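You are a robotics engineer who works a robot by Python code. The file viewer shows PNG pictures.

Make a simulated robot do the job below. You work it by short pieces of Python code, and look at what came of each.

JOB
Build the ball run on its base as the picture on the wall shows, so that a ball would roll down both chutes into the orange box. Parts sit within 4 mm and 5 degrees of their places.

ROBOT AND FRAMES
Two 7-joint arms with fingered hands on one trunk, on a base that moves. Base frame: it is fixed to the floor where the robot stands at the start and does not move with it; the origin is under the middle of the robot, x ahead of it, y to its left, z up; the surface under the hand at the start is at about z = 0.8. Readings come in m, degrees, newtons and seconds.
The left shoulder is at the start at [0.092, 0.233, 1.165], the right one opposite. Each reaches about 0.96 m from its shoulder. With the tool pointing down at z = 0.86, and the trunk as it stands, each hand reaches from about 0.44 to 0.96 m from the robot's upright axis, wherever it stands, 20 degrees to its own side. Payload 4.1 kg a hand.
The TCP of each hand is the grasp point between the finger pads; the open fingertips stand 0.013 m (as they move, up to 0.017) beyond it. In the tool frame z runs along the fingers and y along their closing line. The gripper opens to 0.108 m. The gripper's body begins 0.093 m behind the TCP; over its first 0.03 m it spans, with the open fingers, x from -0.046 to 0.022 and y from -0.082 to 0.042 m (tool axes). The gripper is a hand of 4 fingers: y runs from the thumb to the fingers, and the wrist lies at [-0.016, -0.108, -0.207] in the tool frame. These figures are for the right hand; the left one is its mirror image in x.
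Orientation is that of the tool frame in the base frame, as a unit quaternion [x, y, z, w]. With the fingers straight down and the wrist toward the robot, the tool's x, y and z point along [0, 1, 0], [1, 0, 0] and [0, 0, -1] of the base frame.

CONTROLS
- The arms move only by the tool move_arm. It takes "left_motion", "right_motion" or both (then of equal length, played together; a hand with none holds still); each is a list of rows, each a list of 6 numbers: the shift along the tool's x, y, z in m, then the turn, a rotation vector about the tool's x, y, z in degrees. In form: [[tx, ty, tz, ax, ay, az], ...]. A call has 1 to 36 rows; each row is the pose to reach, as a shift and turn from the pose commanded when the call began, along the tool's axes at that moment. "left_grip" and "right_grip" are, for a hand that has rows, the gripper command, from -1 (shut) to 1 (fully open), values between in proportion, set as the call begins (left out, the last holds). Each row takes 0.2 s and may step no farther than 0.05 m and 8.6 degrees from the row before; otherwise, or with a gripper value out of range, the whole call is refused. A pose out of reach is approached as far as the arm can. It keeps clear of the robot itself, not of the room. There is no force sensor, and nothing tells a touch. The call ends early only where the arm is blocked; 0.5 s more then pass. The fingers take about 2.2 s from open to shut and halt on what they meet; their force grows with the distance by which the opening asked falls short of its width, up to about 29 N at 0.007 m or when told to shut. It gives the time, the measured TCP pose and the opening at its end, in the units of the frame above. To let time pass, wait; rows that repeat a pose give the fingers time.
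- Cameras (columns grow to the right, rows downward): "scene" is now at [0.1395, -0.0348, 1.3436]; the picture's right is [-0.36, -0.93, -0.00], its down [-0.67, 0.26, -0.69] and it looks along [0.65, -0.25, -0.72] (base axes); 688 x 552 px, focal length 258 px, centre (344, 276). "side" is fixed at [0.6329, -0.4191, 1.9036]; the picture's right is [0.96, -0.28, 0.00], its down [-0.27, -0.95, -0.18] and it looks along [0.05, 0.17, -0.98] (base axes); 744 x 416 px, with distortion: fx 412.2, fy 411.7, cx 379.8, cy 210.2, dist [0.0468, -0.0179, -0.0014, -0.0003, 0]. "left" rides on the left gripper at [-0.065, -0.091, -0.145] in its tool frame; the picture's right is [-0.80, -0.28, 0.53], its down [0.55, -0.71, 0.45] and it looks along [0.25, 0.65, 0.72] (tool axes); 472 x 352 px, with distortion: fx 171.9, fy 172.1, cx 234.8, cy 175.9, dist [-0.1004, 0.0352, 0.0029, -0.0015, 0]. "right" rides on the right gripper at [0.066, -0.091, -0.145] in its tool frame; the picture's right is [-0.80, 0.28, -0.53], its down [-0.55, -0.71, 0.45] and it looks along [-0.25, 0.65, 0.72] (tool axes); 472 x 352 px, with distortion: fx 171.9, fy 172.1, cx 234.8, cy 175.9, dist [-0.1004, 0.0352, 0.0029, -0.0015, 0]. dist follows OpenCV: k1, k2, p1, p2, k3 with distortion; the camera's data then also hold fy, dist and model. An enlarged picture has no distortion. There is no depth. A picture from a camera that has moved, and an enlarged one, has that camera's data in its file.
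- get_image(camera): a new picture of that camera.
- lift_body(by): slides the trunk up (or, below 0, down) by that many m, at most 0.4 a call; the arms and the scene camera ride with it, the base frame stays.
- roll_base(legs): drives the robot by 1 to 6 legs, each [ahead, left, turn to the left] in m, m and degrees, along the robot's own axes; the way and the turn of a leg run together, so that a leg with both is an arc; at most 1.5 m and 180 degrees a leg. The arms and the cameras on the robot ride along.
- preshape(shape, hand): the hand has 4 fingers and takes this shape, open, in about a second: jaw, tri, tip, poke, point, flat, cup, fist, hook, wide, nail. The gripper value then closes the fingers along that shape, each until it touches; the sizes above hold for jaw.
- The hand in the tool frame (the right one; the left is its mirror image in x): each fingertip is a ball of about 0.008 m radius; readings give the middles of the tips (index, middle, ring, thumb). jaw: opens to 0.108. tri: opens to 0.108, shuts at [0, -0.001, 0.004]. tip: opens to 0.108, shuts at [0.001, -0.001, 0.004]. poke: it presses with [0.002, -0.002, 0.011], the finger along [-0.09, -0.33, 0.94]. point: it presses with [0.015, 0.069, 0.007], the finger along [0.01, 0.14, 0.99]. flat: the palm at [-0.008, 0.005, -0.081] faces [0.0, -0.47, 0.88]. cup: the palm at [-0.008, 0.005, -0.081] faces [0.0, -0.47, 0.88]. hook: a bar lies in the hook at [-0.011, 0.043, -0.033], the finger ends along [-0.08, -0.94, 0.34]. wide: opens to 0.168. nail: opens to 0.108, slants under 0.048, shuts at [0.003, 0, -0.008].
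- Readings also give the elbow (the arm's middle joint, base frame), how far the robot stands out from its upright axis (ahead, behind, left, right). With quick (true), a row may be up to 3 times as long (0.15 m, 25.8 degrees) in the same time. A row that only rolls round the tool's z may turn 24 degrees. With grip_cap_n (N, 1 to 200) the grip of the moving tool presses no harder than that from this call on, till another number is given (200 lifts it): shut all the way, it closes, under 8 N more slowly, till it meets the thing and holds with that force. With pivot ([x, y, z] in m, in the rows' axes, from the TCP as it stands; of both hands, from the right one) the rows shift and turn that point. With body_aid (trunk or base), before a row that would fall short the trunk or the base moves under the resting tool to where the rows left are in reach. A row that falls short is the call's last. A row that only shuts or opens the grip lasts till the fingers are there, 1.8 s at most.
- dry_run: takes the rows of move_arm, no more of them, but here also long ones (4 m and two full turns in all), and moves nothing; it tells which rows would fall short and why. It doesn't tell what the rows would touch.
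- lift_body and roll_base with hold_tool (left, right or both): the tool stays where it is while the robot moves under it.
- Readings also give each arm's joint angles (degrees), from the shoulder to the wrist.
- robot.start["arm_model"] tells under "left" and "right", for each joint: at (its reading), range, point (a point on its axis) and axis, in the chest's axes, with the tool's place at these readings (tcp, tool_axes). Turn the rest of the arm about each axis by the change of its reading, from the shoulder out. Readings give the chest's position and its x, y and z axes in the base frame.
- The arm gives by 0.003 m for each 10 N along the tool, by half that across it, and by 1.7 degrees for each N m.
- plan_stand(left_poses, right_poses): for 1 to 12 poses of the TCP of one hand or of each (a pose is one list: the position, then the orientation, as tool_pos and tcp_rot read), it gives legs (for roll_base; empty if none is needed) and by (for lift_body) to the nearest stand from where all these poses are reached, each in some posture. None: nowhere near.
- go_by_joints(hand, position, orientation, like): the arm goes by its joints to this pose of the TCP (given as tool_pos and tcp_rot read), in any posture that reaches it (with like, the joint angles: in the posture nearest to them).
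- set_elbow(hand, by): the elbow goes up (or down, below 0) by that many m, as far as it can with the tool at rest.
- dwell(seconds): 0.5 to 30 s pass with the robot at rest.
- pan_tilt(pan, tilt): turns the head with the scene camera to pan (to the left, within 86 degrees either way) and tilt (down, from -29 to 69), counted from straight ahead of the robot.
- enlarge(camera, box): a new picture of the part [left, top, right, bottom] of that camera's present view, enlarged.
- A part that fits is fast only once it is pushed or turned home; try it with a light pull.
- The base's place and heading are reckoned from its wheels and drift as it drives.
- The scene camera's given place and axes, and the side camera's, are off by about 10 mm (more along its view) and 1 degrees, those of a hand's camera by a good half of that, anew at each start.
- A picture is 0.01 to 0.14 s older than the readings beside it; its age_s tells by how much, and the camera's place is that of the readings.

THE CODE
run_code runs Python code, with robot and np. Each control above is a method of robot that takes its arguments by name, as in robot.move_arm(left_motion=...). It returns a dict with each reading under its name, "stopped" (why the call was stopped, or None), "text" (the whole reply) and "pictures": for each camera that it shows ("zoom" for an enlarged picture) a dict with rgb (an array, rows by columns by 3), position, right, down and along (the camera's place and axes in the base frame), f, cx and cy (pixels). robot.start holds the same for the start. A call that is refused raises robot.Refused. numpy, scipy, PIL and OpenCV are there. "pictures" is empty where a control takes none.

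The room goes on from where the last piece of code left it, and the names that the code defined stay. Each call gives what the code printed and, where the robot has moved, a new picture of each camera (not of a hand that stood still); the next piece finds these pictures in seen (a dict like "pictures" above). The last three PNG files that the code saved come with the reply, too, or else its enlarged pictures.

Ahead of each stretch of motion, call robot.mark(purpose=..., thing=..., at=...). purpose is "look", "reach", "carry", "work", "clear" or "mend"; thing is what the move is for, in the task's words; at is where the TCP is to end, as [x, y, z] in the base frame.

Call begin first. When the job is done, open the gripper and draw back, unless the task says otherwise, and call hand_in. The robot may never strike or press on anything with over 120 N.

Request:
begin()

```text
The code runs in /workdir/runs/start0.
clock: 0.0
left_tool_pos: [0.6755, 0.026, 1.0443]
left_tcp_rot: [0.707, 0.707, 0.001, -0.001]
left_finger_gap: 0.1077
left_shape: jaw
left_fingertips: [[-0.0092, 0.061, 0.0041], [0.0096, 0.0623, 0.0041], [0.0282, 0.0618, -0.0001], [0.0067, -0.0612, 0.0025]]
left_joint angles: [91.1, 42.1, -64.1, 88.6, -115.8, 84.9, -115.2]
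left_elbow: [0.4525, 0.3549, 1.224]
right_tool_pos: [0.4091, -0.3863, 1.068]
right_tcp_rot: [0.707, 0.707, 0.0, -0.002]
right_finger_gap: 0.1076
right_shape: jaw
right_fingertips: [[0.0099, 0.0612, 0.0045], [-0.0107, 0.062, 0.004], [-0.028, 0.0624, 0.0009], [-0.0071, -0.0608, 0.0017]]
right_joint angles: [-10.2, 91.3, 38.8, 128.0, -92.6, 81.9, -143.4]
right_elbow: [0.0769, -0.6221, 1.1696]
trunk travel left (down, up): [-0.65, 0.29]
robot x, y, heading: [-0.0058, 0.0016, 0.2]
stands out: [0.756, 0.289, 0.426, 0.697]
chest position: [0.0044, -0.0005, 1.1428]
chest axes: [[1.0, 0.0, -0.0034], [0.0, 1.0, 0.0015], [0.0034, -0.0015, 1.0]]
head pan, tilt: [-21.1, 46.0]
at 0 s; pictures: scene, right, left, side
```

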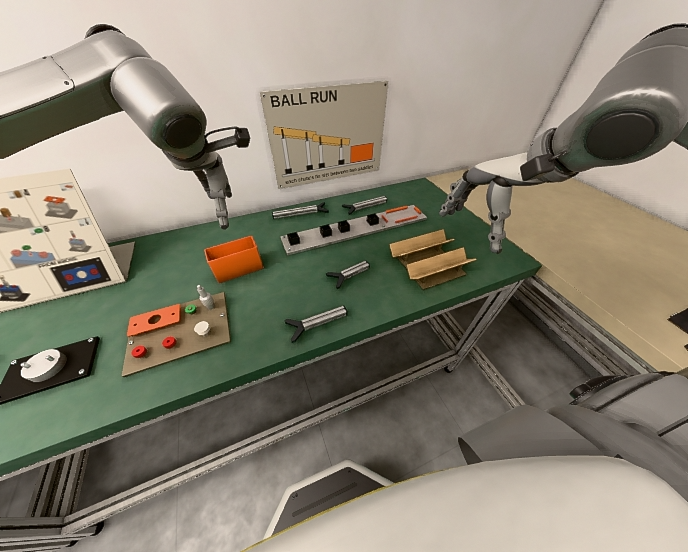

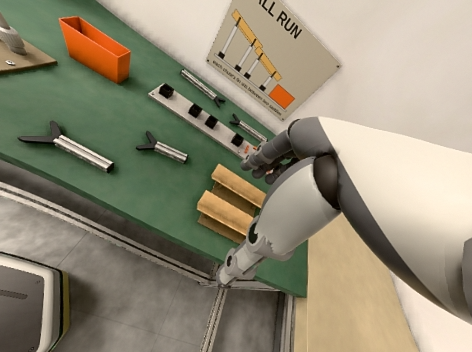

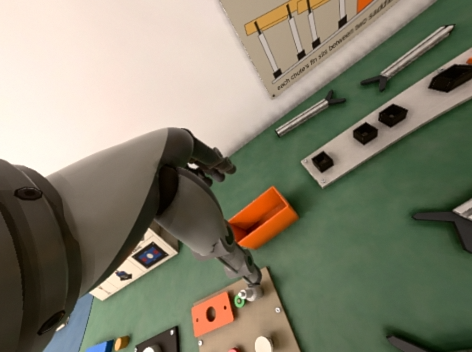

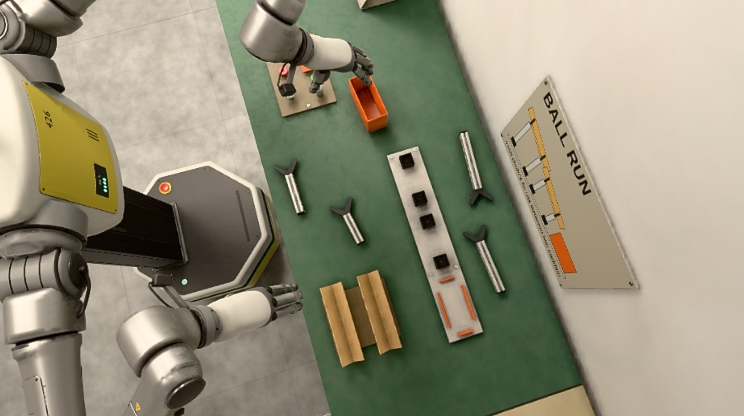

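```python
from PIL import Image
import cv2, json
print(robot.start.keys())
for k,v in robot.start['pictures'].items():
    print(k,{a:(b if a!='rgb' else b.shape) for a,b in v.items()})
print(robot.start['arm_model'])
Z={}
def zoom(cam,box,name):
    r=robot.enlarge(camera=cam,box=box)
    p=r['pictures']['zoom']
    Image.fromarray(p['rgb']).save(name+'.png')
    Z[name]=p
    print(name,{a:(b if a!='rgb' else b.shape) for a,b in p.items()})
    return p
zoom('scene',[255,75,395,195],'poster')
zoom('side',[490,70,650,300],'poster2')
zoom('scene',[265,185,435,265],'base1')
```

```text
dict_keys(['stopped', 'text', 'clock', 'left_tool_pos', 'left_tcp_rot', 'left_finger_gap', 'left_shape', 'left_fingertips', 'left_joint angles', 'left_elbow', 'right_tool_pos', 'right_tcp_rot', 'right_finger_gap', 'right_shape', 'right_fingertips', 'right_joint angles', 'right_elbow', 'trunk travel left (down, up)', 'robot x, y, heading', 'stands out', 'chest position', 'chest axes', 'head pan, tilt', 'pictures', 'arm_model'])
scene {'position': array([ 0.1395, -0.0348,  1.3436]), 'right': array([-3.598e-01, -9.330e-01, -2.000e-04]), 'down': array([-0.6739,  0.26  , -0.6915]), 'along': array([ 0.6453, -0.2487, -0.7223]), 'f': 257.5, 'cx': 344.0, 'cy': 276.0, 'age_s': 0.035, 'rgb': (552, 688, 3)}
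right {'position': array([ 0.3182, -0.3207,  1.2125]), 'right': array([ 0.2847, -0.7979,  0.5313]), 'down': array([-0.7057, -0.5496, -0.4473]), 'along': array([ 0.6488, -0.2476, -0.7195]), 'f': 171.9, 'cx': 234.8, 'cy': 175.9, 'fy': 172.1, 'dist': array([-0.1004,  0.0352,  0.0029, -0.0015,  0.    ]), 'model': 'radial', 'age_s': 0.044, 'rgb': (352, 472, 3)}
left {'position': array([ 0.5828, -0.0413,  1.1902]), 'right': array([-0.2832, -0.7976, -0.5325]), 'down': array([-0.7063,  0.5491, -0.4469]), 'along': array([ 0.6489,  0.2495, -0.7188]), 'f': 171.9, 'cx': 234.8, 'cy': 175.9, 'fy': 172.1, 'dist': array([-0.1004,  0.0352,  0.0029, -0.0015,  0.    ]), 'model': 'radial', 'age_s': 0.044, 'rgb': (352, 472, 3)}
side {'position': array([ 0.6329, -0.4191,  1.9036]), 'right': array([ 0.9609, -0.277 ,  0.    ]), 'down': array([-0.2726, -0.9456, -0.1777]), 'along': array([ 0.0492,  0.1708, -0.9841]), 'f': 412.2, 'cx': 379.8, 'cy': 210.2, 'fy': 411.7, 'dist': array([ 0.0468, -0.0179, -0.0014, -0.0003,  0.    ]), 'model': 'radial', 'age_s': 0.114, 'rgb': (416, 744, 3)}
{'left': {'at': [91.07, 42.08, -64.06, 88.62, -115.8, 84.94, -115.25], 'range': [[-66.0, 170.0], [-23.0, 147.0], [-147.0, 147.0], [2.0, 144.0], [-164.0, 164.0], [-115.0, 115.0], [-172.0, 172.0]], 'point': [[0.0661, 0.1674, 0.0003], [0.0877, 0.2345, 0.0214], [0.1919, 0.2801, 0.0378], [0.4465, 0.3579, 0.082], [0.5161, 0.276, 0.1064], [0.5571, 0.046, 0.1133], [0.5905, 0.0459, 0.0696]], 'axis': [[0.001, -0.9558, -0.294], [-0.0219, -0.294, 0.9556], [-0.9065, -0.3973, -0.143], [0.2042, -0.1159, -0.972], [-0.3914, 0.9005, -0.1896], [0.719, 0.4278, 0.5478], [-0.6066, 0.0016, 0.795]], 'slides': [False, False, False, False, False, False, False], 'tcp': [0.6666, 0.0294, -0.093], 'tool_axes': [[-0.0002, 1.0, -0.0021], [1.0, 0.0002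, 0.0061], [0.0061, -0.0021, -1.0]]}, 'right': {'at': [-10.16, 91.28, 38.79, 127.96, -92.65, 81.91, -143.37], 'range': [[-66.0, 170.0], [-23.0, 147.0], [-147.0, 147.0], [2.0, 144.0], [-164.0, 164.0], [-115.0, 115.0], [-172.0, 172.0]], 'point': [[0.0661, -0.1639, 0.0008], [0.0622, -0.2374, 0.0012], [0.0567, -0.3521, 0.0044], [0.0712, -0.6206, 0.0273], [0.1626, -0.5835, 0.0764], [0.2927, -0.3984, 0.1354], [0.326, -0.3984, 0.0917]], 'axis': [[-0.001, -0.9549, 0.297], [-0.9849, 0.0524, 0.1651], [-0.0485, -0.9984, 0.0278], [-0.4874, 0.048, 0.8718], [0.7171, 0.5916, 0.3684], [-0.475, 0.8017, -0.3627], [0.6058, -0.001, -0.7956]], 'slides': [False, False, False, False, False, False, False], 'tcp': [0.4019, -0.3825, -0.071], 'tool_axes': [[-0.0005, 1.0, -0.0016], [1.0, 0.0005, 0.0051], [0.0051, -0.0016, -1.0]]}}
poster {'position': array([ 0.1395, -0.0348,  1.3436]), 'right': array([-3.598e-01, -9.330e-01, -2.000e-04]), 'down': array([-0.6739,  0.26  , -0.6915]), 'along': array([ 0.6453, -0.2487, -0.7223]), 'f': 1184.4, 'cx': 431.4, 'cy': 924.6, 'age_s': 0.035, 'rgb': (552, 688, 3)}
poster2 {'position': array([ 0.6329, -0.4191,  1.9036]), 'right': array([ 0.9609, -0.277 ,  0.    ]), 'down': array([-0.2726, -0.9456, -0.1777]), 'along': array([ 0.0492,  0.1708, -0.9841]), 'f': 751.5, 'cx': 64.7, 'cy': 253.4, 'age_s': 0.114, 'rgb': (417, 744, 3)}
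base1 {'position': array([ 0.1395, -0.0348,  1.3436]), 'right': array([-3.598e-01, -9.330e-01, -2.000e-04]), 'down': array([-0.6739,  0.26  , -0.6915]), 'along': array([ 0.6453, -0.2487, -0.7223]), 'f': 1042.1, 'cx': 319.7, 'cy': 482.4, 'age_s': 0.035, 'rgb': (552, 688, 3)}
at 0 s; pictures: poster.png, poster2.png, base1.png
```

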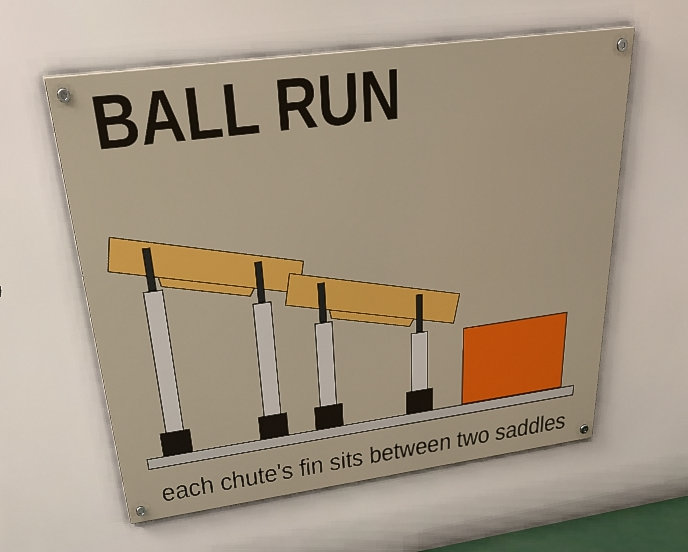

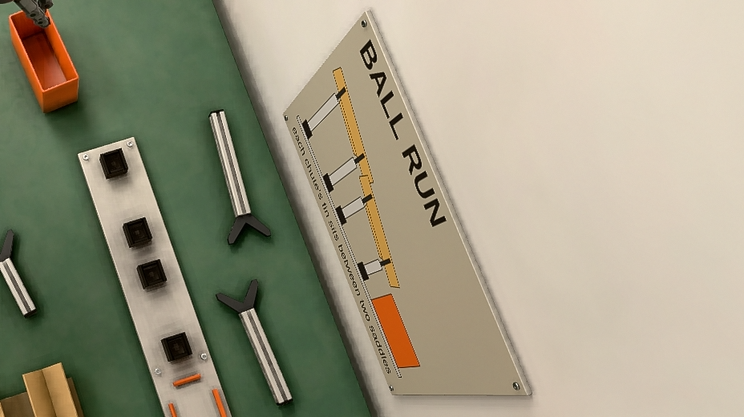

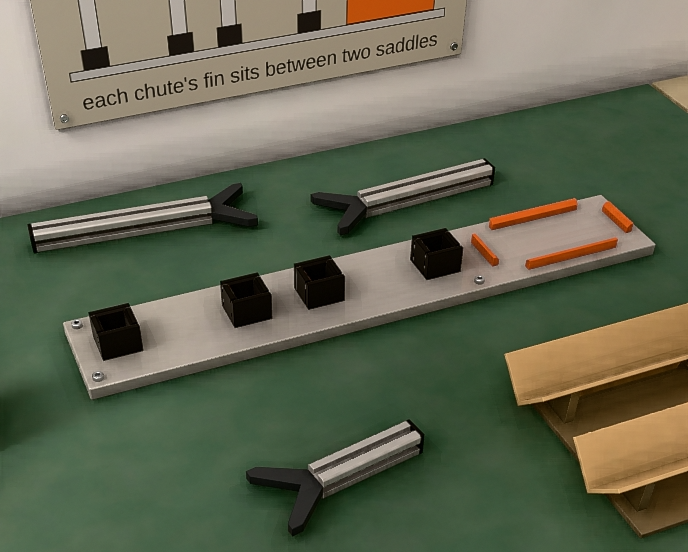

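```python
zoom('scene',[380,220,490,300],'chutes1')
zoom('side',[305,260,425,375],'chutes2')
zoom('right',[185,150,285,250],'chutes3')
```

```text
chutes1 {'position': array([ 0.1395, -0.0348,  1.3436]), 'right': array([-3.598e-01, -9.330e-01, -2.000e-04]), 'down': array([-0.6739,  0.26  , -0.6915]), 'along': array([ 0.6453, -0.2487, -0.7223]), 'f': 1610.5, 'cx': -225.2, 'cy': 376.1, 'age_s': 0.035, 'rgb': (552, 688, 3)}
chutes2 {'position': array([ 0.6329, -0.4191,  1.9036]), 'right': array([ 0.9609, -0.277 ,  0.    ]), 'down': array([-0.2726, -0.9456, -0.1777]), 'along': array([ 0.0492,  0.1708, -0.9841]), 'f': 1502.9, 'cx': 425.6, 'cy': -181.6, 'age_s': 0.114, 'rgb': (417, 744, 3)}
chutes3 {'position': array([ 0.3182, -0.3207,  1.2125]), 'right': array([ 0.2847, -0.7979,  0.5313]), 'down': array([-0.7057, -0.5496, -0.4473]), 'along': array([ 0.6488, -0.2476, -0.7195]), 'f': 591.0, 'cx': 234.7, 'cy': 90.3, 'age_s': 0.044, 'rgb': (351, 472, 3)}
at 0 s; pictures: chutes1.png, chutes2.png, chutes3.png
```

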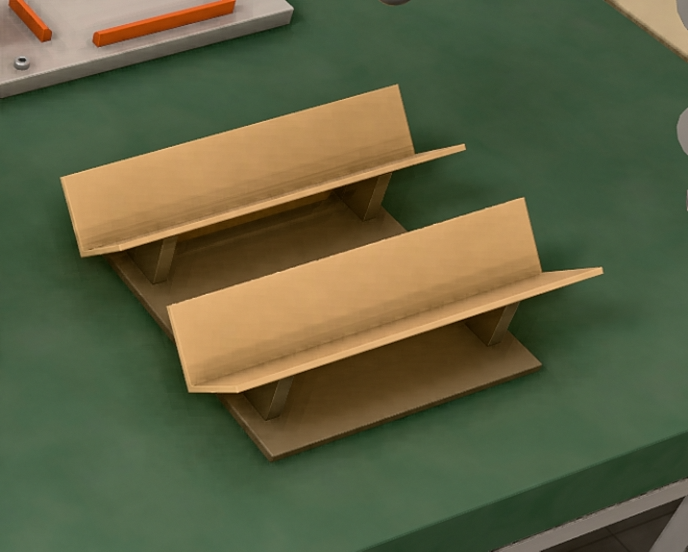

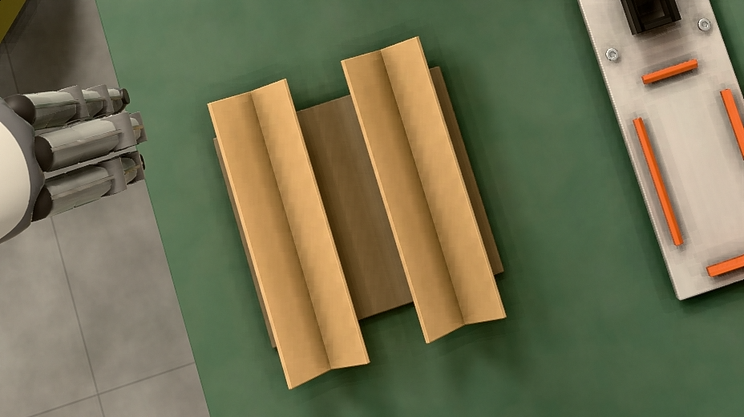

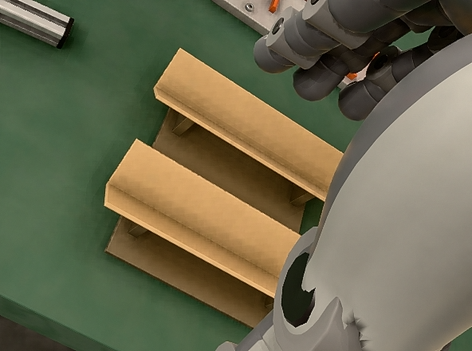

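```python
zoom('side',[260,145,384,255],'postsN_side')
zoom('scene',[275,255,385,345],'postsN_scene')
zoom('scene',[190,220,280,295],'box_scene')
```

```text
postsN_side {'position': array([ 0.6329, -0.4191,  1.9036]), 'right': array([ 0.9609, -0.277 ,  0.    ]), 'down': array([-0.2726, -0.9456, -0.1777]), 'along': array([ 0.0492,  0.1708, -0.9841]), 'f': 1561.0, 'cx': 589.9, 'cy': 246.8, 'age_s': 0.114, 'rgb': (417, 744, 3)}
postsN_scene {'position': array([ 0.1395, -0.0348,  1.3436]), 'right': array([-3.598e-01, -9.330e-01, -2.000e-04]), 'down': array([-0.6739,  0.26  , -0.6915]), 'along': array([ 0.6453, -0.2487, -0.7223]), 'f': 1579.3, 'cx': 429.9, 'cy': 128.8, 'age_s': 0.035, 'rgb': (552, 688, 3)}
box_scene {'position': array([ 0.1395, -0.0348,  1.3436]), 'right': array([-3.598e-01, -9.330e-01, -2.000e-04]), 'down': array([-0.6739,  0.26  , -0.6915]), 'along': array([ 0.6453, -0.2487, -0.7223]), 'f': 1895.1, 'cx': 1146.2, 'cy': 412.2, 'age_s': 0.035, 'rgb': (552, 688, 3)}
at 0 s; pictures: postsN_side.png, postsN_scene.png, box_scene.png
```

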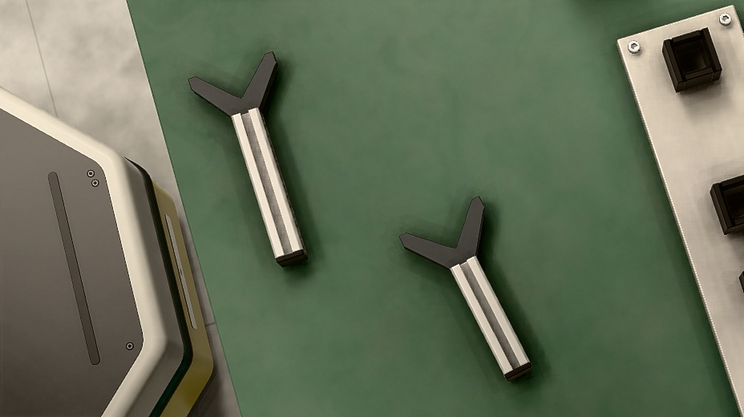

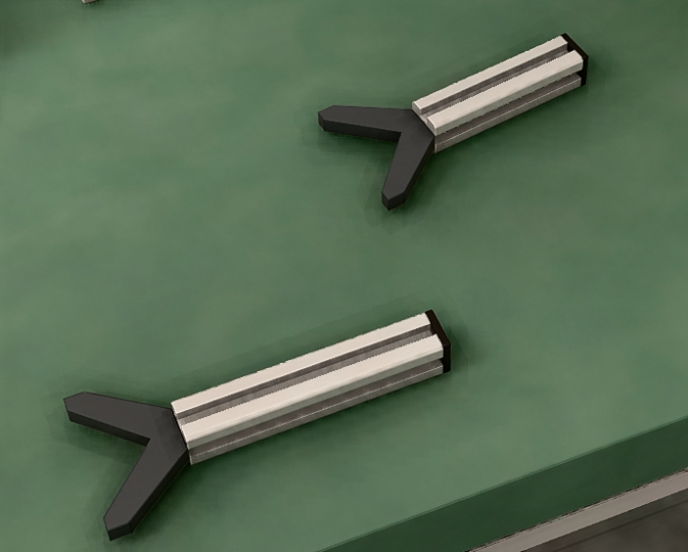

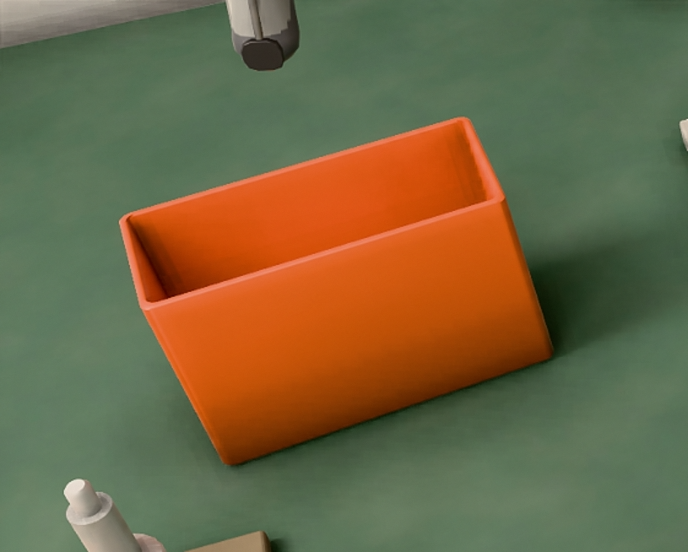

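```python
zoom('side',[370,135,500,235],'baseA_side')
zoom('side',[400,215,520,350],'baseB_side')
zoom('left',[270,20,472,200],'base_left')
```

```text
baseA_side {'position': array([ 0.6329, -0.4191,  1.9036]), 'right': array([ 0.9609, -0.277 ,  0.    ]), 'down': array([-0.2726, -0.9456, -0.1777]), 'along': array([ 0.0492,  0.1708, -0.9841]), 'f': 1719.1, 'cx': 142.5, 'cy': 313.3, 'age_s': 0.114, 'rgb': (417, 744, 3)}
baseB_side {'position': array([ 0.6329, -0.4191,  1.9036]), 'right': array([ 0.9609, -0.277 ,  0.    ]), 'down': array([-0.2726, -0.9456, -0.1777]), 'along': array([ 0.0492,  0.1708, -0.9841]), 'f': 1276.2, 'cx': 124.6, 'cy': -15.0, 'age_s': 0.114, 'rgb': (417, 744, 3)}
base_left {'position': array([ 0.5828, -0.0413,  1.1902]), 'right': array([-0.2832, -0.7976, -0.5325]), 'down': array([-0.7063,  0.5491, -0.4469]), 'along': array([ 0.6489,  0.2495, -0.7188]), 'f': 309.5, 'cx': 6.3, 'cy': 305.4, 'age_s': 0.044, 'rgb': (351, 472, 3)}
at 0 s; pictures: baseA_side.png, baseB_side.png, base_left.png
```

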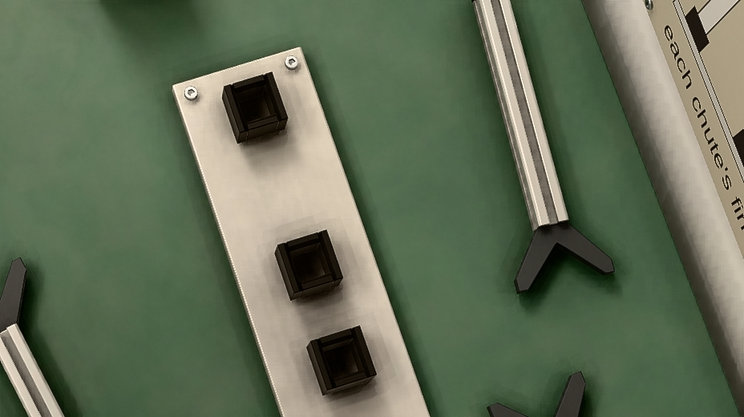

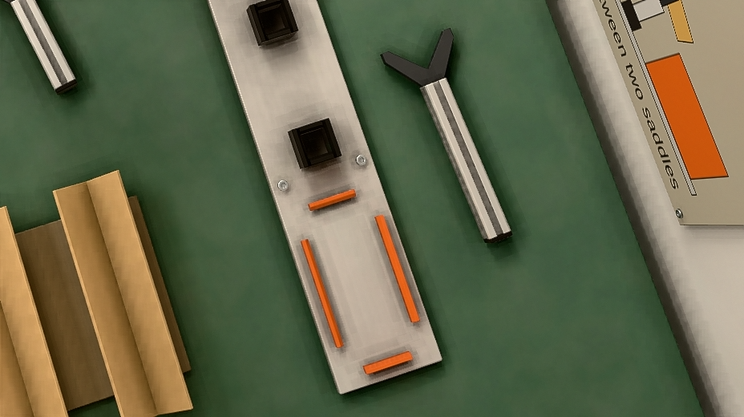

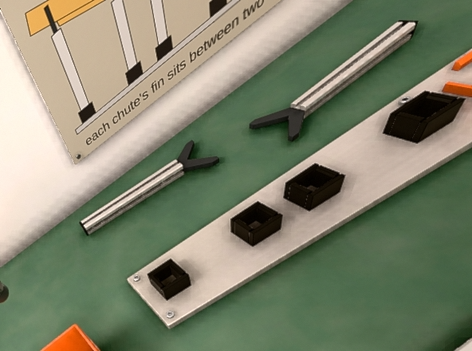

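```python
from scipy.spatial.transform import Rotation as Rot
from scipy.optimize import least_squares
np.set_printoptions(precision=4,suppress=True,linewidth=150)
def ray(p,uv):
    u,v=uv
    if 'dist' in p and p.get('dist') is not None:
        K=np.array([[p['f'],0,p['cx']],[0,p.get('fy',p['f']),p['cy']],[0,0,1]])
        x,y=cv2.undistortPointsIter(np.array([[[u,v]]],float),K,np.array(p['dist'],float),None,None,(3,100,1e-9))[0,0]
    else:
        x=(u-p['cx'])/p['f'];y=(v-p['cy'])/p['f']
    d=x*np.array(p['right'])+y*np.array(p['down'])+np.array(p['along'])
    return np.array(p['position'],float),d/np.linalg.norm(d)
def proj(p,X):
    X=np.atleast_2d(X)-p['position']
    z=X@p['along'];x=X@p['right']/z;y=X@p['down']/z
    if 'dist' in p and p.get('dist') is not None:
        k1,k2,p1,p2,k3=p['dist'];r2=x*x+y*y;c=1+k1*r2+k2*r2*r2+k3*r2**3
        x,y=x*c+2*p1*x*y+p2*(r2+2*x*x),y*c+p1*(r2+2*y*y)+2*p2*x*y
    return np.stack([p['f']*x+p['cx'],p.get('fy',p['f'])*y+p['cy']],1)
def tri(obs):
    A=np.zeros((3,3));b=np.zeros(3);R=[]
    for p,uv in obs:
        o,d=ray(Z[p] if isinstance(p,str) else p,uv);M=np.eye(3)-np.outer(d,d);A+=M;b+=M@o;R.append((o,M))
    X=np.linalg.solve(A,b)
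    return X,[round(float(np.linalg.norm(M@(X-o)))*1000,1) for o,M in R]
def onz(p,uv,z):
    o,d=ray(Z[p] if isinstance(p,str) else p,uv);return o+d*(z-o[2])/d[2]
print(tri([('base1',(97.5,376)),('baseA_side',(191,93)),('base_left',(170,314))]))
print(tri([('base1',(76.5,324)),('baseA_side',(292,62.5)),('base_left',(136,278))]))
print(tri([('base1',(479.5,280)),('baseB_side',(283,185))]))
print(tri([('base_left',(403,101)),('baseB_side',(361,159.5))]))
print('chute',tri([('chutes1',(167,306)),('chutes2',(286,79)),('chutes3',(137,139))]))
print('chute',tri([('chutes1',(62,178)),('chutes2',(419,37)),('chutes3',(181,48))]))
print('chute',tri([('chutes1',(603,269)),('chutes2',(289,389))]))
print('chute',tri([('chutes1',(399,85)),('chutes2',(506,318))]))
print('post',tri([('postsN_scene',(66,402)),('postsN_side',(272,52))]))
print('post',tri([('postsN_scene',(320,113)),('postsN_side',(479,197))]))
zoom('side',[335,50,415,140],'box_side')
zoom('scene',[270,192,350,256],'baseL_scene')
zoom('scene',[335,185,435,245],'baseR_scene')
```

```text
(array([ 0.7567, -0.0978,  0.8306]), [4.8, 4.0, 3.3])
(array([ 0.8256, -0.0959,  0.8289]), [5.3, 3.8, 4.7])
(array([ 0.7696, -0.4273,  0.8271]), [5.2, 5.2])
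(array([ 0.8391, -0.4294,  0.8123]), [0.7, 0.7])
chute (array([ 0.5469, -0.3836,  0.8582]), [8.2, 4.4, 4.7])
chute (array([ 0.6418, -0.3816,  0.8585]), [7.2, 3.9, 4.4])
chute (array([ 0.4976, -0.576 ,  0.8586]), [7.3, 7.3])
chute (array([ 0.6466, -0.5737,  0.8581]), [5.5, 5.5])
post (array([ 0.5088, -0.0312,  0.8324]), [3.6, 3.6])
post (array([ 0.6235, -0.1726,  0.8292]), [4.6, 4.6])
box_side {'position': array([ 0.6329, -0.4191,  1.9036]), 'right': array([ 0.9609, -0.277 ,  0.    ]), 'down': array([-0.2726, -0.9456, -0.1777]), 'along': array([ 0.0492,  0.1708, -0.9841]), 'f': 1931.6, 'cx': 394.3, 'cy': 745.3, 'age_s': 0.114, 'rgb': (417, 744, 3)}
baseL_scene {'position': array([ 0.1395, -0.0348,  1.3436]), 'right': array([-0.3598, -0.933 , -0.0002]), 'down': array([-0.6739,  0.26  , -0.6915]), 'along': array([ 0.6453, -0.2487, -0.7223]), 'f': 2214.4, 'cx': 636.4, 'cy': 723.2, 'age_s': 0.035, 'rgb': (552, 688, 3)}
baseR_scene {'position': array([ 0.1395, -0.0348,  1.3436]), 'right': array([-0.3598, -0.933 , -0.0002]), 'down': array([-0.6739,  0.26  , -0.6915]), 'along': array([ 0.6453, -0.2487, -0.7223]), 'f': 1771.5, 'cx': 61.9, 'cy': 695.7, 'age_s': 0.035, 'rgb': (552, 688, 3)}
at 0 s; pictures: box_side.png, baseL_scene.png, baseR_scene.png
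```

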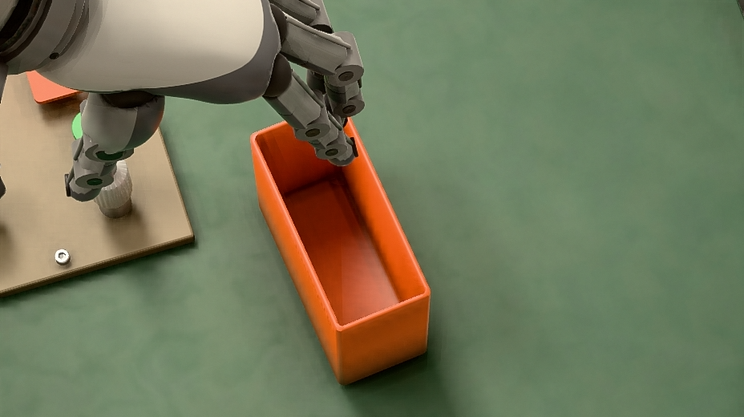

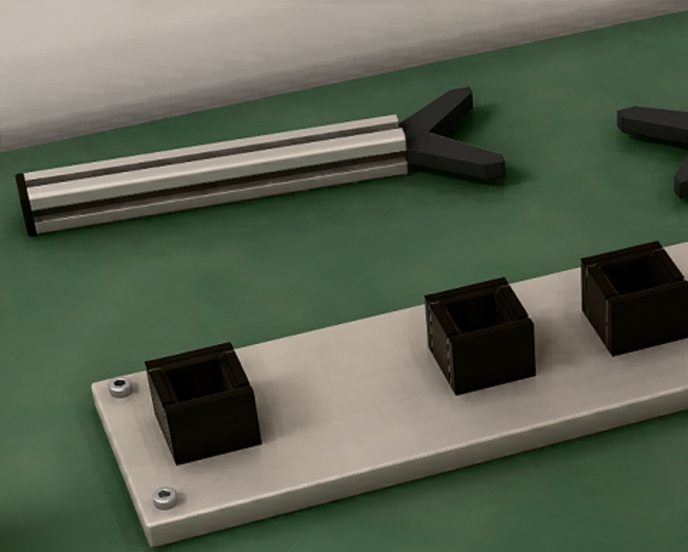

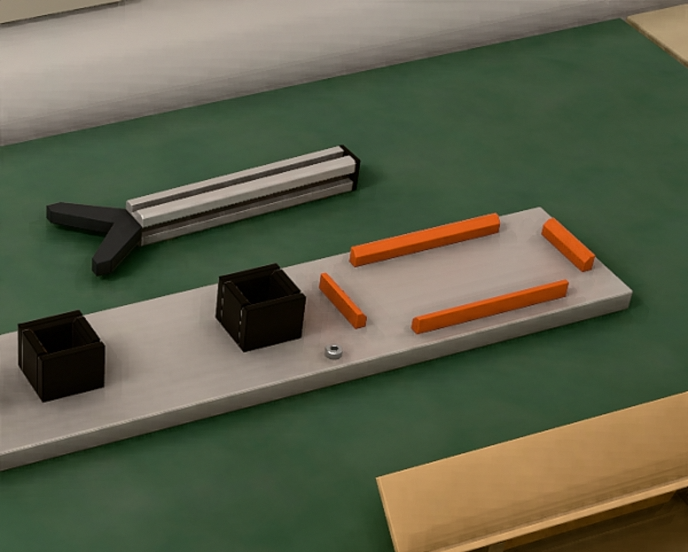

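```python
import time
S=robot.start
def T_of(r,h):
    return np.array(r[h+'_tool_pos'],float),Rot.from_quat(r[h+'_tcp_rot'])
def tips_world(r,h):
    p,R=T_of(r,h);return p+R.apply(np.array(r[h+'_fingertips']))
from PIL import ImageDraw
def show(p,name,pts=None,lines=None,scale=1,gamma=1.0,crop=None):
    im=p['rgb'].astype(float)/255
    im=(im**gamma*255).astype(np.uint8)
    off=np.zeros(2)
    if crop is not None:
        im=im[crop[1]:crop[3],crop[0]:crop[2]];off=np.array(crop[:2],float)
    if scale!=1: im=cv2.resize(im,None,fx=scale,fy=scale,interpolation=cv2.INTER_CUBIC)
    im=np.ascontiguousarray(im)
    f=lambda uv:tuple(np.round(((uv-off+0.5)*scale-0.5)*16).astype(int).tolist())
    if pts is not None:
        for uv in proj(p,np.array(pts)): cv2.circle(im,f(uv),3*16,(0,255,255),1,cv2.LINE_AA,4)
    if lines is not None:
        for a,b in lines:
            uv=proj(p,np.array([a,b]));cv2.line(im,f(uv[0]),f(uv[1]),(0,255,255),1,cv2.LINE_AA,4)
    Image.fromarray(im).save(name+'.png')
zoom('side',[235,270,335,335],'rh_side')
zoom('scene',[425,165,535,260],'rh_scene')
zoom('scene',[175,155,275,240],'lh_scene')
tp=np.vstack([tips_world(S,'left'),tips_world(S,'right')])
for n in ['rh_side','rh_scene','lh_scene']: show(Z[n],n,pts=tp,gamma=0.7)
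```

```text
rh_side {'position': array([ 0.6329, -0.4191,  1.9036]), 'right': array([ 0.9609, -0.277 ,  0.    ]), 'down': array([-0.2726, -0.9456, -0.1777]), 'along': array([ 0.0492,  0.1708, -0.9841]), 'f': 2645.4, 'cx': 976.9, 'cy': -382.4, 'age_s': 0.114, 'rgb': (417, 744, 3)}
rh_scene {'position': array([ 0.1395, -0.0348,  1.3436]), 'right': array([-0.3598, -0.933 , -0.0002]), 'down': array([-0.6739,  0.26  , -0.6915]), 'along': array([ 0.6453, -0.2487, -0.7223]), 'f': 1496.1, 'cx': -446.2, 'cy': 645.0, 'age_s': 0.035, 'rgb': (552, 688, 3)}
lh_scene {'position': array([ 0.1395, -0.0348,  1.3436]), 'right': array([-0.3598, -0.933 , -0.0002]), 'down': array([-0.6739,  0.26  , -0.6915]), 'along': array([ 0.6453, -0.2487, -0.7223]), 'f': 1672.2, 'cx': 1116.8, 'cy': 785.8, 'age_s': 0.035, 'rgb': (552, 688, 3)}
at 0 s; pictures: rh_side.png, rh_scene.png, lh_scene.png
```

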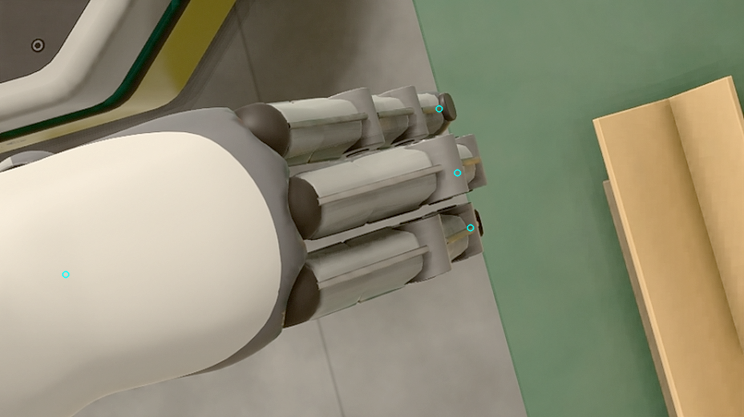

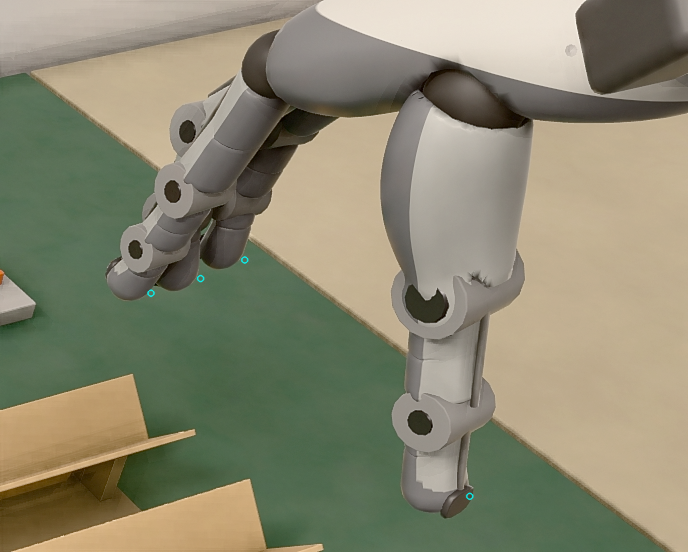

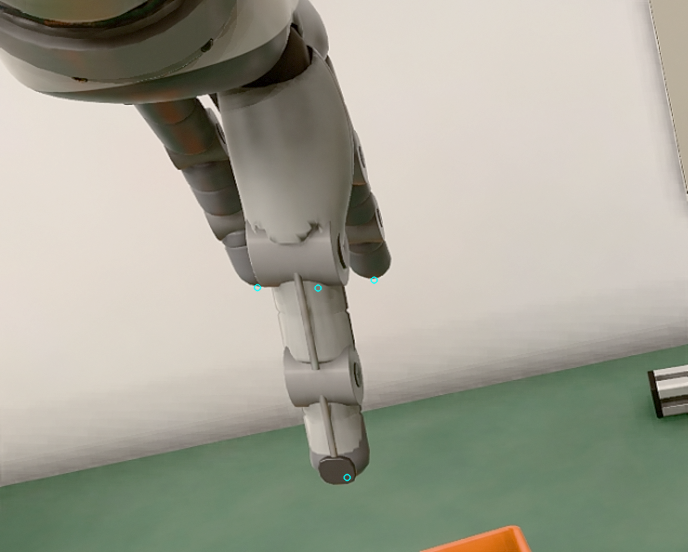

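```python
def zoomg(cam,box,name,gamma=0.6,**k):
    r=robot.enlarge(camera=cam,box=box)
    p=r['pictures']['zoom'];p['cam']=cam;Z[name]=p
    show(p,name,gamma=gamma,**k);print(name,p['f'],p['cx'],p['cy'])
    return p
zoomg('side',[360,140,470,205],'s12_side',gamma=0.5)
zoomg('side',[385,205,505,275],'s34_side',gamma=0.5)
zoomg('scene',[277,205,357,260],'s12_scene',gamma=0.5)
```

```text
s12_side 2645.4 146.7 449.7
s34_side 2451.5 -14.4 30.9
s12_scene 2214.4 576.2 650.1
at 0 s; pictures: s12_side.png, s34_side.png, s12_scene.png
```

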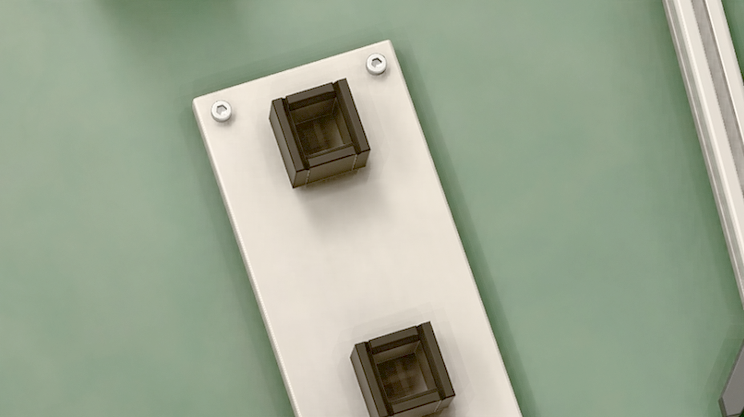

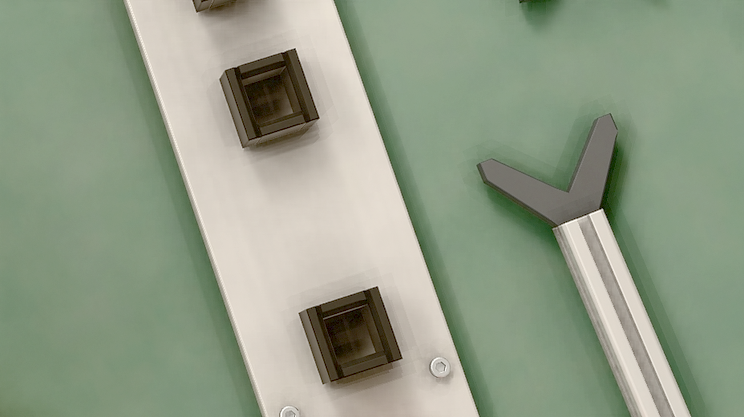

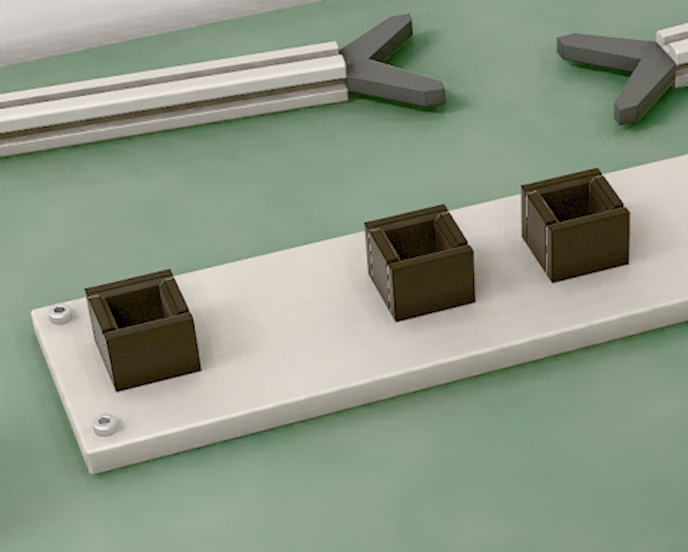

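```python
for n,p in Z.items():
    if 'cam' not in p:
        for c,q in S['pictures'].items():
            if np.allclose(q['position'],p['position'],atol=2e-3): p['cam']=c
for c,q in S['pictures'].items():
    q['cam']=c;Z['start_'+c]=q
def corr(p,x):
    B=np.stack([p['right'],p['down'],p['along']],1)
    U,_,Vt=np.linalg.svd(B);B=U@Vt
    B2=B@Rot.from_rotvec(x[3:6]).as_matrix()
    q=dict(p);q['position']=np.array(p['position'])+B@x[:3];q['right'],q['down'],q['along']=B2.T
    return q
O0={
's12_side':dict(scrNL=(220.5,110.5),scrFL=(376,63.5),bNL=(192,99),bFL=(390,40),s1NL=(272,100),s1FL=(346,78),s1FR=(371,149),s1NR=(296,172),s2NL=(355,344),s2FL=(430,321.5),s2FR=(455.5,394)),
's34_side':dict(s3NL=(224,71),s3FL=(295,49),s3FR=(319,118),s3NR=(248,140),s4NL=(305,309),s4FL=(378,286.5),s4FR=(402,357.5),s4NR=(330,381),scrFR=(440,367),scrNR=(289,414)),
's12_scene':dict(scrNL=(104.5,422),scrFL=(59.5,311),bNL=(89,455),bFL=(32,310),s1FL=(85,289),s1FR=(171,270),s1NL=(106,334),s1NR=(193,313),s2FL=(365,223),s2FR=(444,205),s2NL=(391,266),s2NR=(473,247),s3FL=(521,185),s3FR=(598,168),s3NL=(550,227),s3NR=(629,209)),
'baseR_scene':dict(scrNR=(333.5,349),bFR=(541,207),bNR=(632,291),s4FL=(218,278),s4FR=(277,264),s4NL=(245,307),s4NR=(305,294)),
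'baseB_side':dict(bNR=(339,392),bFR=(442,359)),
'base_left':dict(scrNL=(170,314),scrFL=(136,278),scrFR=(403,101),bNL=(168,325),bFL=(127,278),poBL=(79,157)),
'chutes1':dict(cNFL=(167,306),cFFL=(62,178),cNNR=(603,269),cFFR=(399,85),cNFR=(525,198),cFNR=(465,146),cNNL=(240,388),cFNL=(118,246),rNR=(541,363)),
'chutes2':dict(cNFL=(286,79),cFFL=(419,37),cNNR=(289,389),cFFR=(506,318),cNFR=(369,362),cFNR=(427,343),cNNL=(208,104),cFNL=(342,61)),
'chutes3':dict(cNFL=(137,139),cFFL=(181,48)),
'poster':dict(poTL=(64,95),poTR=(622,45),poBL=(140,511),poBR=(584,429)),
'poster2':dict(poTL=(363,23),poTR=(515,385),poBL=(287,118),poBR=(391,388)),
'box_scene':dict(xNL=(147,308),xNR=(503,198),xFR=(467,118),xFL=(121,219),xbNR=(553,355)),
'box_side':dict(xNL=(251,135),xNR=(339,329),xFR=(430,291),xbNR=(342,384)),
'rh_scene':dict(Ri=(128,280),Rm=(178,271),Rr=(225,249),Rt=(436,484)),
'lh_scene':dict(Lt=(338,456),Li=(369,258),Lr=(246,265)),
}
KN0={};
for h,H in (('left','L'),('right','R')):
    for k,X in zip('imrt',tips_world(S,h)): KN0[H+k]=X
def BA(O,KN,cams=('scene','side','left','right'),sig=1.5,extra=None,verbose=True):
    names=sorted({k for o in O.values() for k in o if k not in KN})
    names=[k for k in names if len({tuple(np.round(Z[n]['position'],2)) for n,o in O.items() if k in o})>=2]
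    X0=np.array([tri([(n,o[k]) for n,o in O.items() if k in o])[0] for k in names])
    pri={c:(np.array([.01,.01,.015]+[np.radians(1)]*3) if c.startswith(('scene','side')) else np.array([.005,.005,.008]+[np.radians(.6)]*3)) for c in cams}
    nc=len(cams)*6
    def res(x,rep=False):
        C={c:x[6*i:6*i+6] for i,c in enumerate(cams)};P=dict(zip(names,x[nc:].reshape(-1,3)));P.update(KN)
        r=[C[c]/pri[c] for c in cams]
        for n,o in O.items():
            q=corr(Z[n],C[Z[n]['cam']]);ks=[k for k in o if k in P]
            if not ks: continue
            e=proj(q,np.array([P[k] for k in ks]))-np.array([o[k] for k in ks])
            w=np.array([1/(sig*(3 if k in KN else 1)) for k in ks])
            r.append((e*w[:,None]).ravel())
            if rep: print(n,{k:tuple(np.round(v,1).tolist()) for k,v in zip(ks,e) if np.abs(v).max()>2},'rms',np.sqrt((e**2).mean()).round(2))
        if extra: r.append(extra(P))
        return (C,P) if rep else np.concatenate(r)
    s=least_squares(res,np.r_[np.zeros(nc),X0.ravel()],loss='soft_l1',f_scale=2.0,x_scale=0.01)
    C,P=res(s.x,True)
    for c in cams: print(c,(C[c][:3]*1000).round(1),np.degrees(C[c][3:]).round(2))
    return C,P
def level(P):
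    r=[]
    for g in (['scrNL','scrFL','scrNR','scrFR'],['bNL','bFL','bNR','bFR'],[s+c for s in('s1','s2','s3','s4') for c in('NL','NR','FL','FR')],['cNFL','cFFL','cNNR','cFFR','cNFR','cFNR','cNNL','cFNL'],['poTL','poTR'],['poBL','poBR'],['xNL','xNR','xFR']):
        z=np.array([P[k][2] for k in g if k in P])
        if len(z)>1:r.append((z-z.mean())/0.0005)
    if 'poTL' in P and 'poBL' in P:
        r.append((P['poTL']-P['poBL'])[:2]/0.001);r.append((P['poTR']-P['poBR'])[:2]/0.001)
    return np.concatenate(r)
C0,P0=BA(O0,KN0,extra=level)
for k,v in P0.items(): print(k,v)
```

```text
s12_side {} rms 0.72
s34_side {} rms 0.77
s12_scene {'s1NL': (0.5, 2.2), 's1NR': (0.7, 2.3)} rms 1.07
baseR_scene {'s4FL': (0.6, -2.1), 's4NL': (1.6, 2.2)} rms 1.14
baseB_side {} rms 0.6
base_left {} rms 0.34
chutes1 {} rms 0.68
chutes2 {} rms 0.84
chutes3 {} rms 0.47
poster {} rms 0.52
poster2 {} rms 0.82
box_scene {} rms 0.62
box_side {'xFR': (-0.1, 2.6)} rms 1.07
rh_scene {'Rm': (0.5, -3.8), 'Rr': (-2.3, 0.1)} rms 1.75
lh_scene {'Lt': (-2.0, -1.1), 'Li': (-2.9, 2.1), 'Lr': (4.3, 1.8)} rms 2.58
scene [ 8.2  3.1 -5.4] [-0.34 -0.19 -0.4 ]
side [0.3 1.8 1.5] [ 0.16  0.44 -0.28]
left [-3.5 -1.3 -2.9] [ 0.24 -0.37 -0.32]
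right [-2.5 -0.2  3.1] [-0.11 -0.31  0.01]
bFL [ 0.8468 -0.0863  0.8116]
bFR [ 0.8623 -0.6048  0.8116]
bNL [ 0.7567 -0.0889  0.8113]
bNR [ 0.7728 -0.6062  0.8116]
cFFL [ 0.647  -0.3842  0.8472]
cFFR [ 0.6521 -0.5808  0.8473]
cFNL [ 0.5926 -0.3851  0.8474]
cFNR [ 0.5977 -0.5811  0.8474]
cNFL [ 0.5508 -0.3864  0.8472]
cNFR [ 0.5557 -0.583   0.8473]
cNNL [ 0.4955 -0.3891  0.8475]
cNNR [ 0.5014 -0.584   0.8474]
poBL [ 1.0508 -0.1389  0.882 ]
poBR [ 1.0624 -0.5383  0.882 ]
poTL [ 1.0505 -0.1391  1.1614]
poTR [ 1.0623 -0.5382  1.1613]
s1FL [ 0.8187 -0.1051  0.8374]
s1FR [ 0.8196 -0.1378  0.8373]
s1NL [ 0.7868 -0.1062  0.8381]
s1NR [ 0.7876 -0.1389  0.8381]
s2FL [ 0.822  -0.2151  0.8374]
s2FR [ 0.823  -0.2474  0.8373]
s2NL [ 0.79   -0.2159  0.8379]
s3FL [ 0.824  -0.28    0.8375]
s3FR [ 0.8248 -0.3125  0.8374]
s3NL [ 0.7917 -0.2806  0.838 ]
s3NR [ 0.7926 -0.3133  0.8379]
s4FL [ 0.8276 -0.3896  0.8373]
s4FR [ 0.8281 -0.4222  0.8375]
s4NL [ 0.795  -0.3902  0.8379]
s4NR [ 0.7959 -0.423   0.8378]
scrFL [ 0.8371 -0.0958  0.8155]
scrFR [ 0.8474 -0.4305  0.8155]
scrNL [ 0.7669 -0.0979  0.8155]
scrNR [ 0.7773 -0.432   0.8155]
xFR [ 0.7817 -0.0015  0.884 ]
xNL [0.7102 0.1172 0.884 ]
xNR [ 0.727  -0.0085  0.8841]
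xbNR [ 0.7271 -0.0086  0.801 ]
Li [0.7365 0.0168 1.0402]
Lm [0.7378 0.0356 1.0402]
Lr [0.7373 0.0542 1.0445]
Lt [0.6143 0.0327 1.0418]
Ri [ 0.4703 -0.3764  1.0634]
Rm [ 0.4711 -0.397   1.0638]
Rr [ 0.4715 -0.4143  1.0668]
Rt [ 0.3483 -0.3934  1.0665]
at 0 s; pictures: none, as the robot has not moved
```

```python
def cz(n,C=None):
    C=C or C0
    return corr(Z[n],C[Z[n]['cam']])
def ortho(p,o,ex,ey,w,h,res,name=None,gamma=0.7,grid=None):
    # image of plane: col along ex, row along ey
    u,v=np.meshgrid(np.arange(int(w/res)),np.arange(int(h/res)))
    X=np.array(o)+u.reshape(-1,1)*res*np.array(ex)+v.reshape(-1,1)*res*np.array(ey)
    uv=proj(p,X).astype(np.float32).reshape(*u.shape,2)
    im=cv2.remap(p['rgb'],uv[...,0],uv[...,1],cv2.INTER_CUBIC)
    im=((im/255.)**gamma*255).astype(np.uint8)
    if name: Image.fromarray(im).save(name+'.png')
    return im
ex=P0['poTR']-P0['poTL'];ex/=np.linalg.norm(ex)
ortho(cz('poster'),P0['poTL']+np.array([0,0,-0.05]),ex,[0,0,-1],0.40,0.22,0.0004,'poster_rect')
zoomg('side',[430,120,530,215],'pA_side',gamma=0.7)
zoomg('side',[440,215,530,305],'pC_side',gamma=0.7)
```

```text
pA_side 1812.2 -66.6 395.6
pC_side 1910.9 -113.7 -22.5
at 0 s; pictures: poster_rect.png, pA_side.png, pC_side.png
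```

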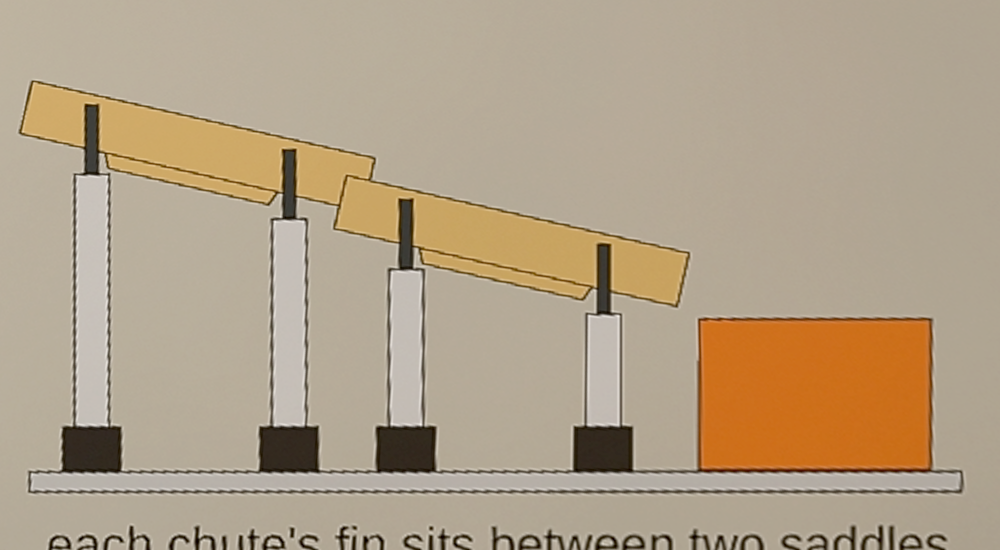

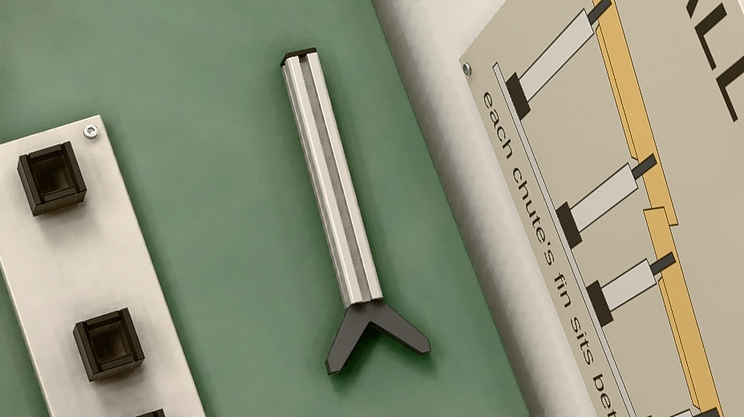

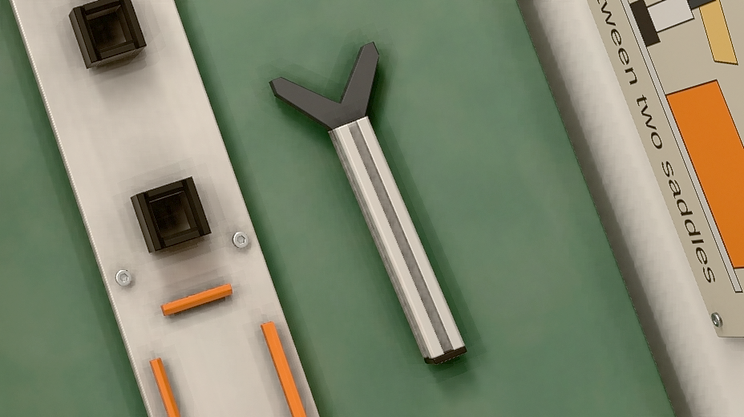

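```python
posts0={}
for nm,img,head,foot in [('A','pA_side',((346,306),(382,297)),((284,55),(316,47))),('C','pC_side',((331,130),(367,116)),((428,360),(466,346))),('N1','postsN_side',((232,116),(258,108)),((277,258),(305,249))),('N2','postsN_side',((451,267),(475,256)),((505,374),(530,363)))]:
    q=cz(img);h=np.mean([onz(q,u,0.82) for u in head],0);f=np.mean([onz(q,u,0.82) for u in foot],0)
    d=h-f;print(nm,'head',h,'foot',f,'len',np.linalg.norm(d).round(4),'ang',np.degrees(np.arctan2(d[1],d[0])).round(1),'w',np.linalg.norm(onz(q,head[0],.82)-onz(q,head[1],.82)).round(4))
    posts0[nm]=(h,f)
q=cz('start_side')
for uv in [(216,0),(330,415),(440,0),(583,385),(500,415)]: print(uv,onz(q,uv,0.8))
for uv in [(275,200),(265,175),(277,250),(250,290),(210,162)]: print('base',uv,onz(q,uv,0.25))
ortho(q,[1.1,0.4,0.8],[0,-1,0],[-1,0,0],1.2,0.8,0.0012,'top')
```

```text
A head [ 0.9664 -0.2477  0.82  ] foot [ 0.9786 -0.0828  0.82  ] len 0.1654 ang -94.2 w 0.0231
C head [ 0.9261 -0.3848  0.82  ] foot [ 0.9382 -0.5217  0.82  ] len 0.1374 ang 95.0 w 0.0224
N1 head [ 0.4855 -0.0709  0.82  ] foot [ 0.4924 -0.1796  0.82  ] len 0.1089 ang 93.6 w 0.0193
N2 head [ 0.6072 -0.218   0.82  ] foot [ 0.624  -0.3012  0.82  ] len 0.0848 ang 101.4 w 0.0185
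(216, 0) [0.4067 0.5043 0.8   ]
(330, 415) [ 0.4381 -0.6902  0.8   ]
(440, 0) [1.0419 0.3316 0.8   ]
(583, 385) [ 1.0636 -0.7947  0.8   ]
(500, 415) [ 0.8417 -0.8051  0.8   ]
base (275, 200) [0.3302 0.0237 0.25  ]
base (265, 175) [0.3153 0.1371 0.25  ]
base (277, 250) [ 0.291  -0.1768  0.25  ]
base (250, 290) [ 0.1549 -0.3002  0.25  ]
base (210, 162) [0.1123 0.2509 0.25  ]
at 0 s; pictures: top.png
```

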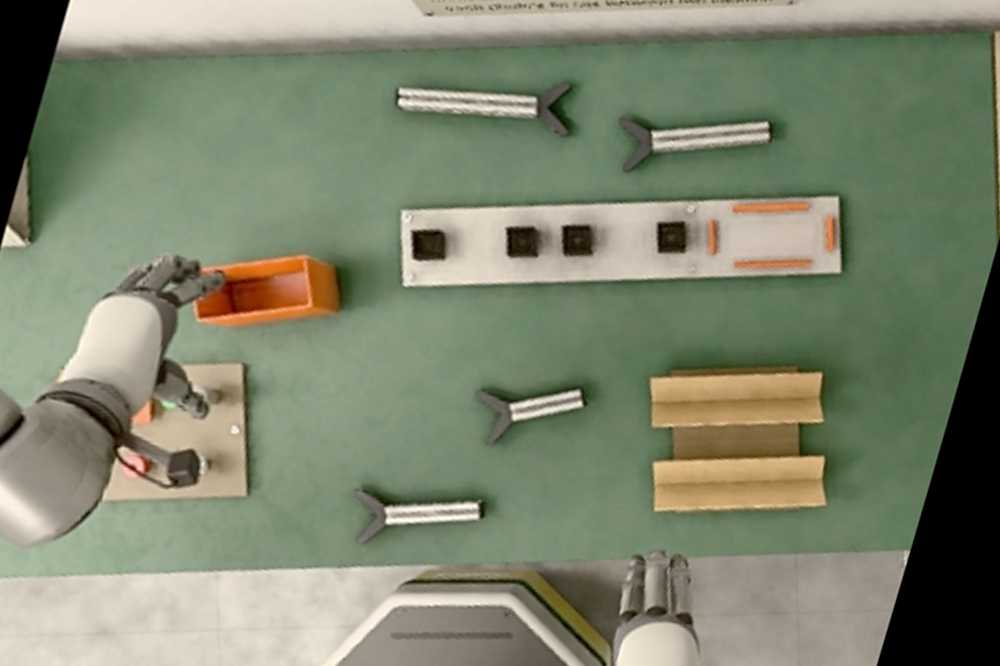

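```python
zoomg('scene',[240,300,560,552],'under_scene',gamma=0.7)
zoomg('side',[130,140,340,320],'rb_side',gamma=0.7)
zoomg('right',[0,150,320,352],'under_right',gamma=0.7)
```

```text
under_scene 553.6 223.6 -41.4
rb_side 955.9 703.3 162.5
under_right 239.3 344.2 83.1
at 0 s; pictures: under_scene.png, rb_side.png, under_right.png
```

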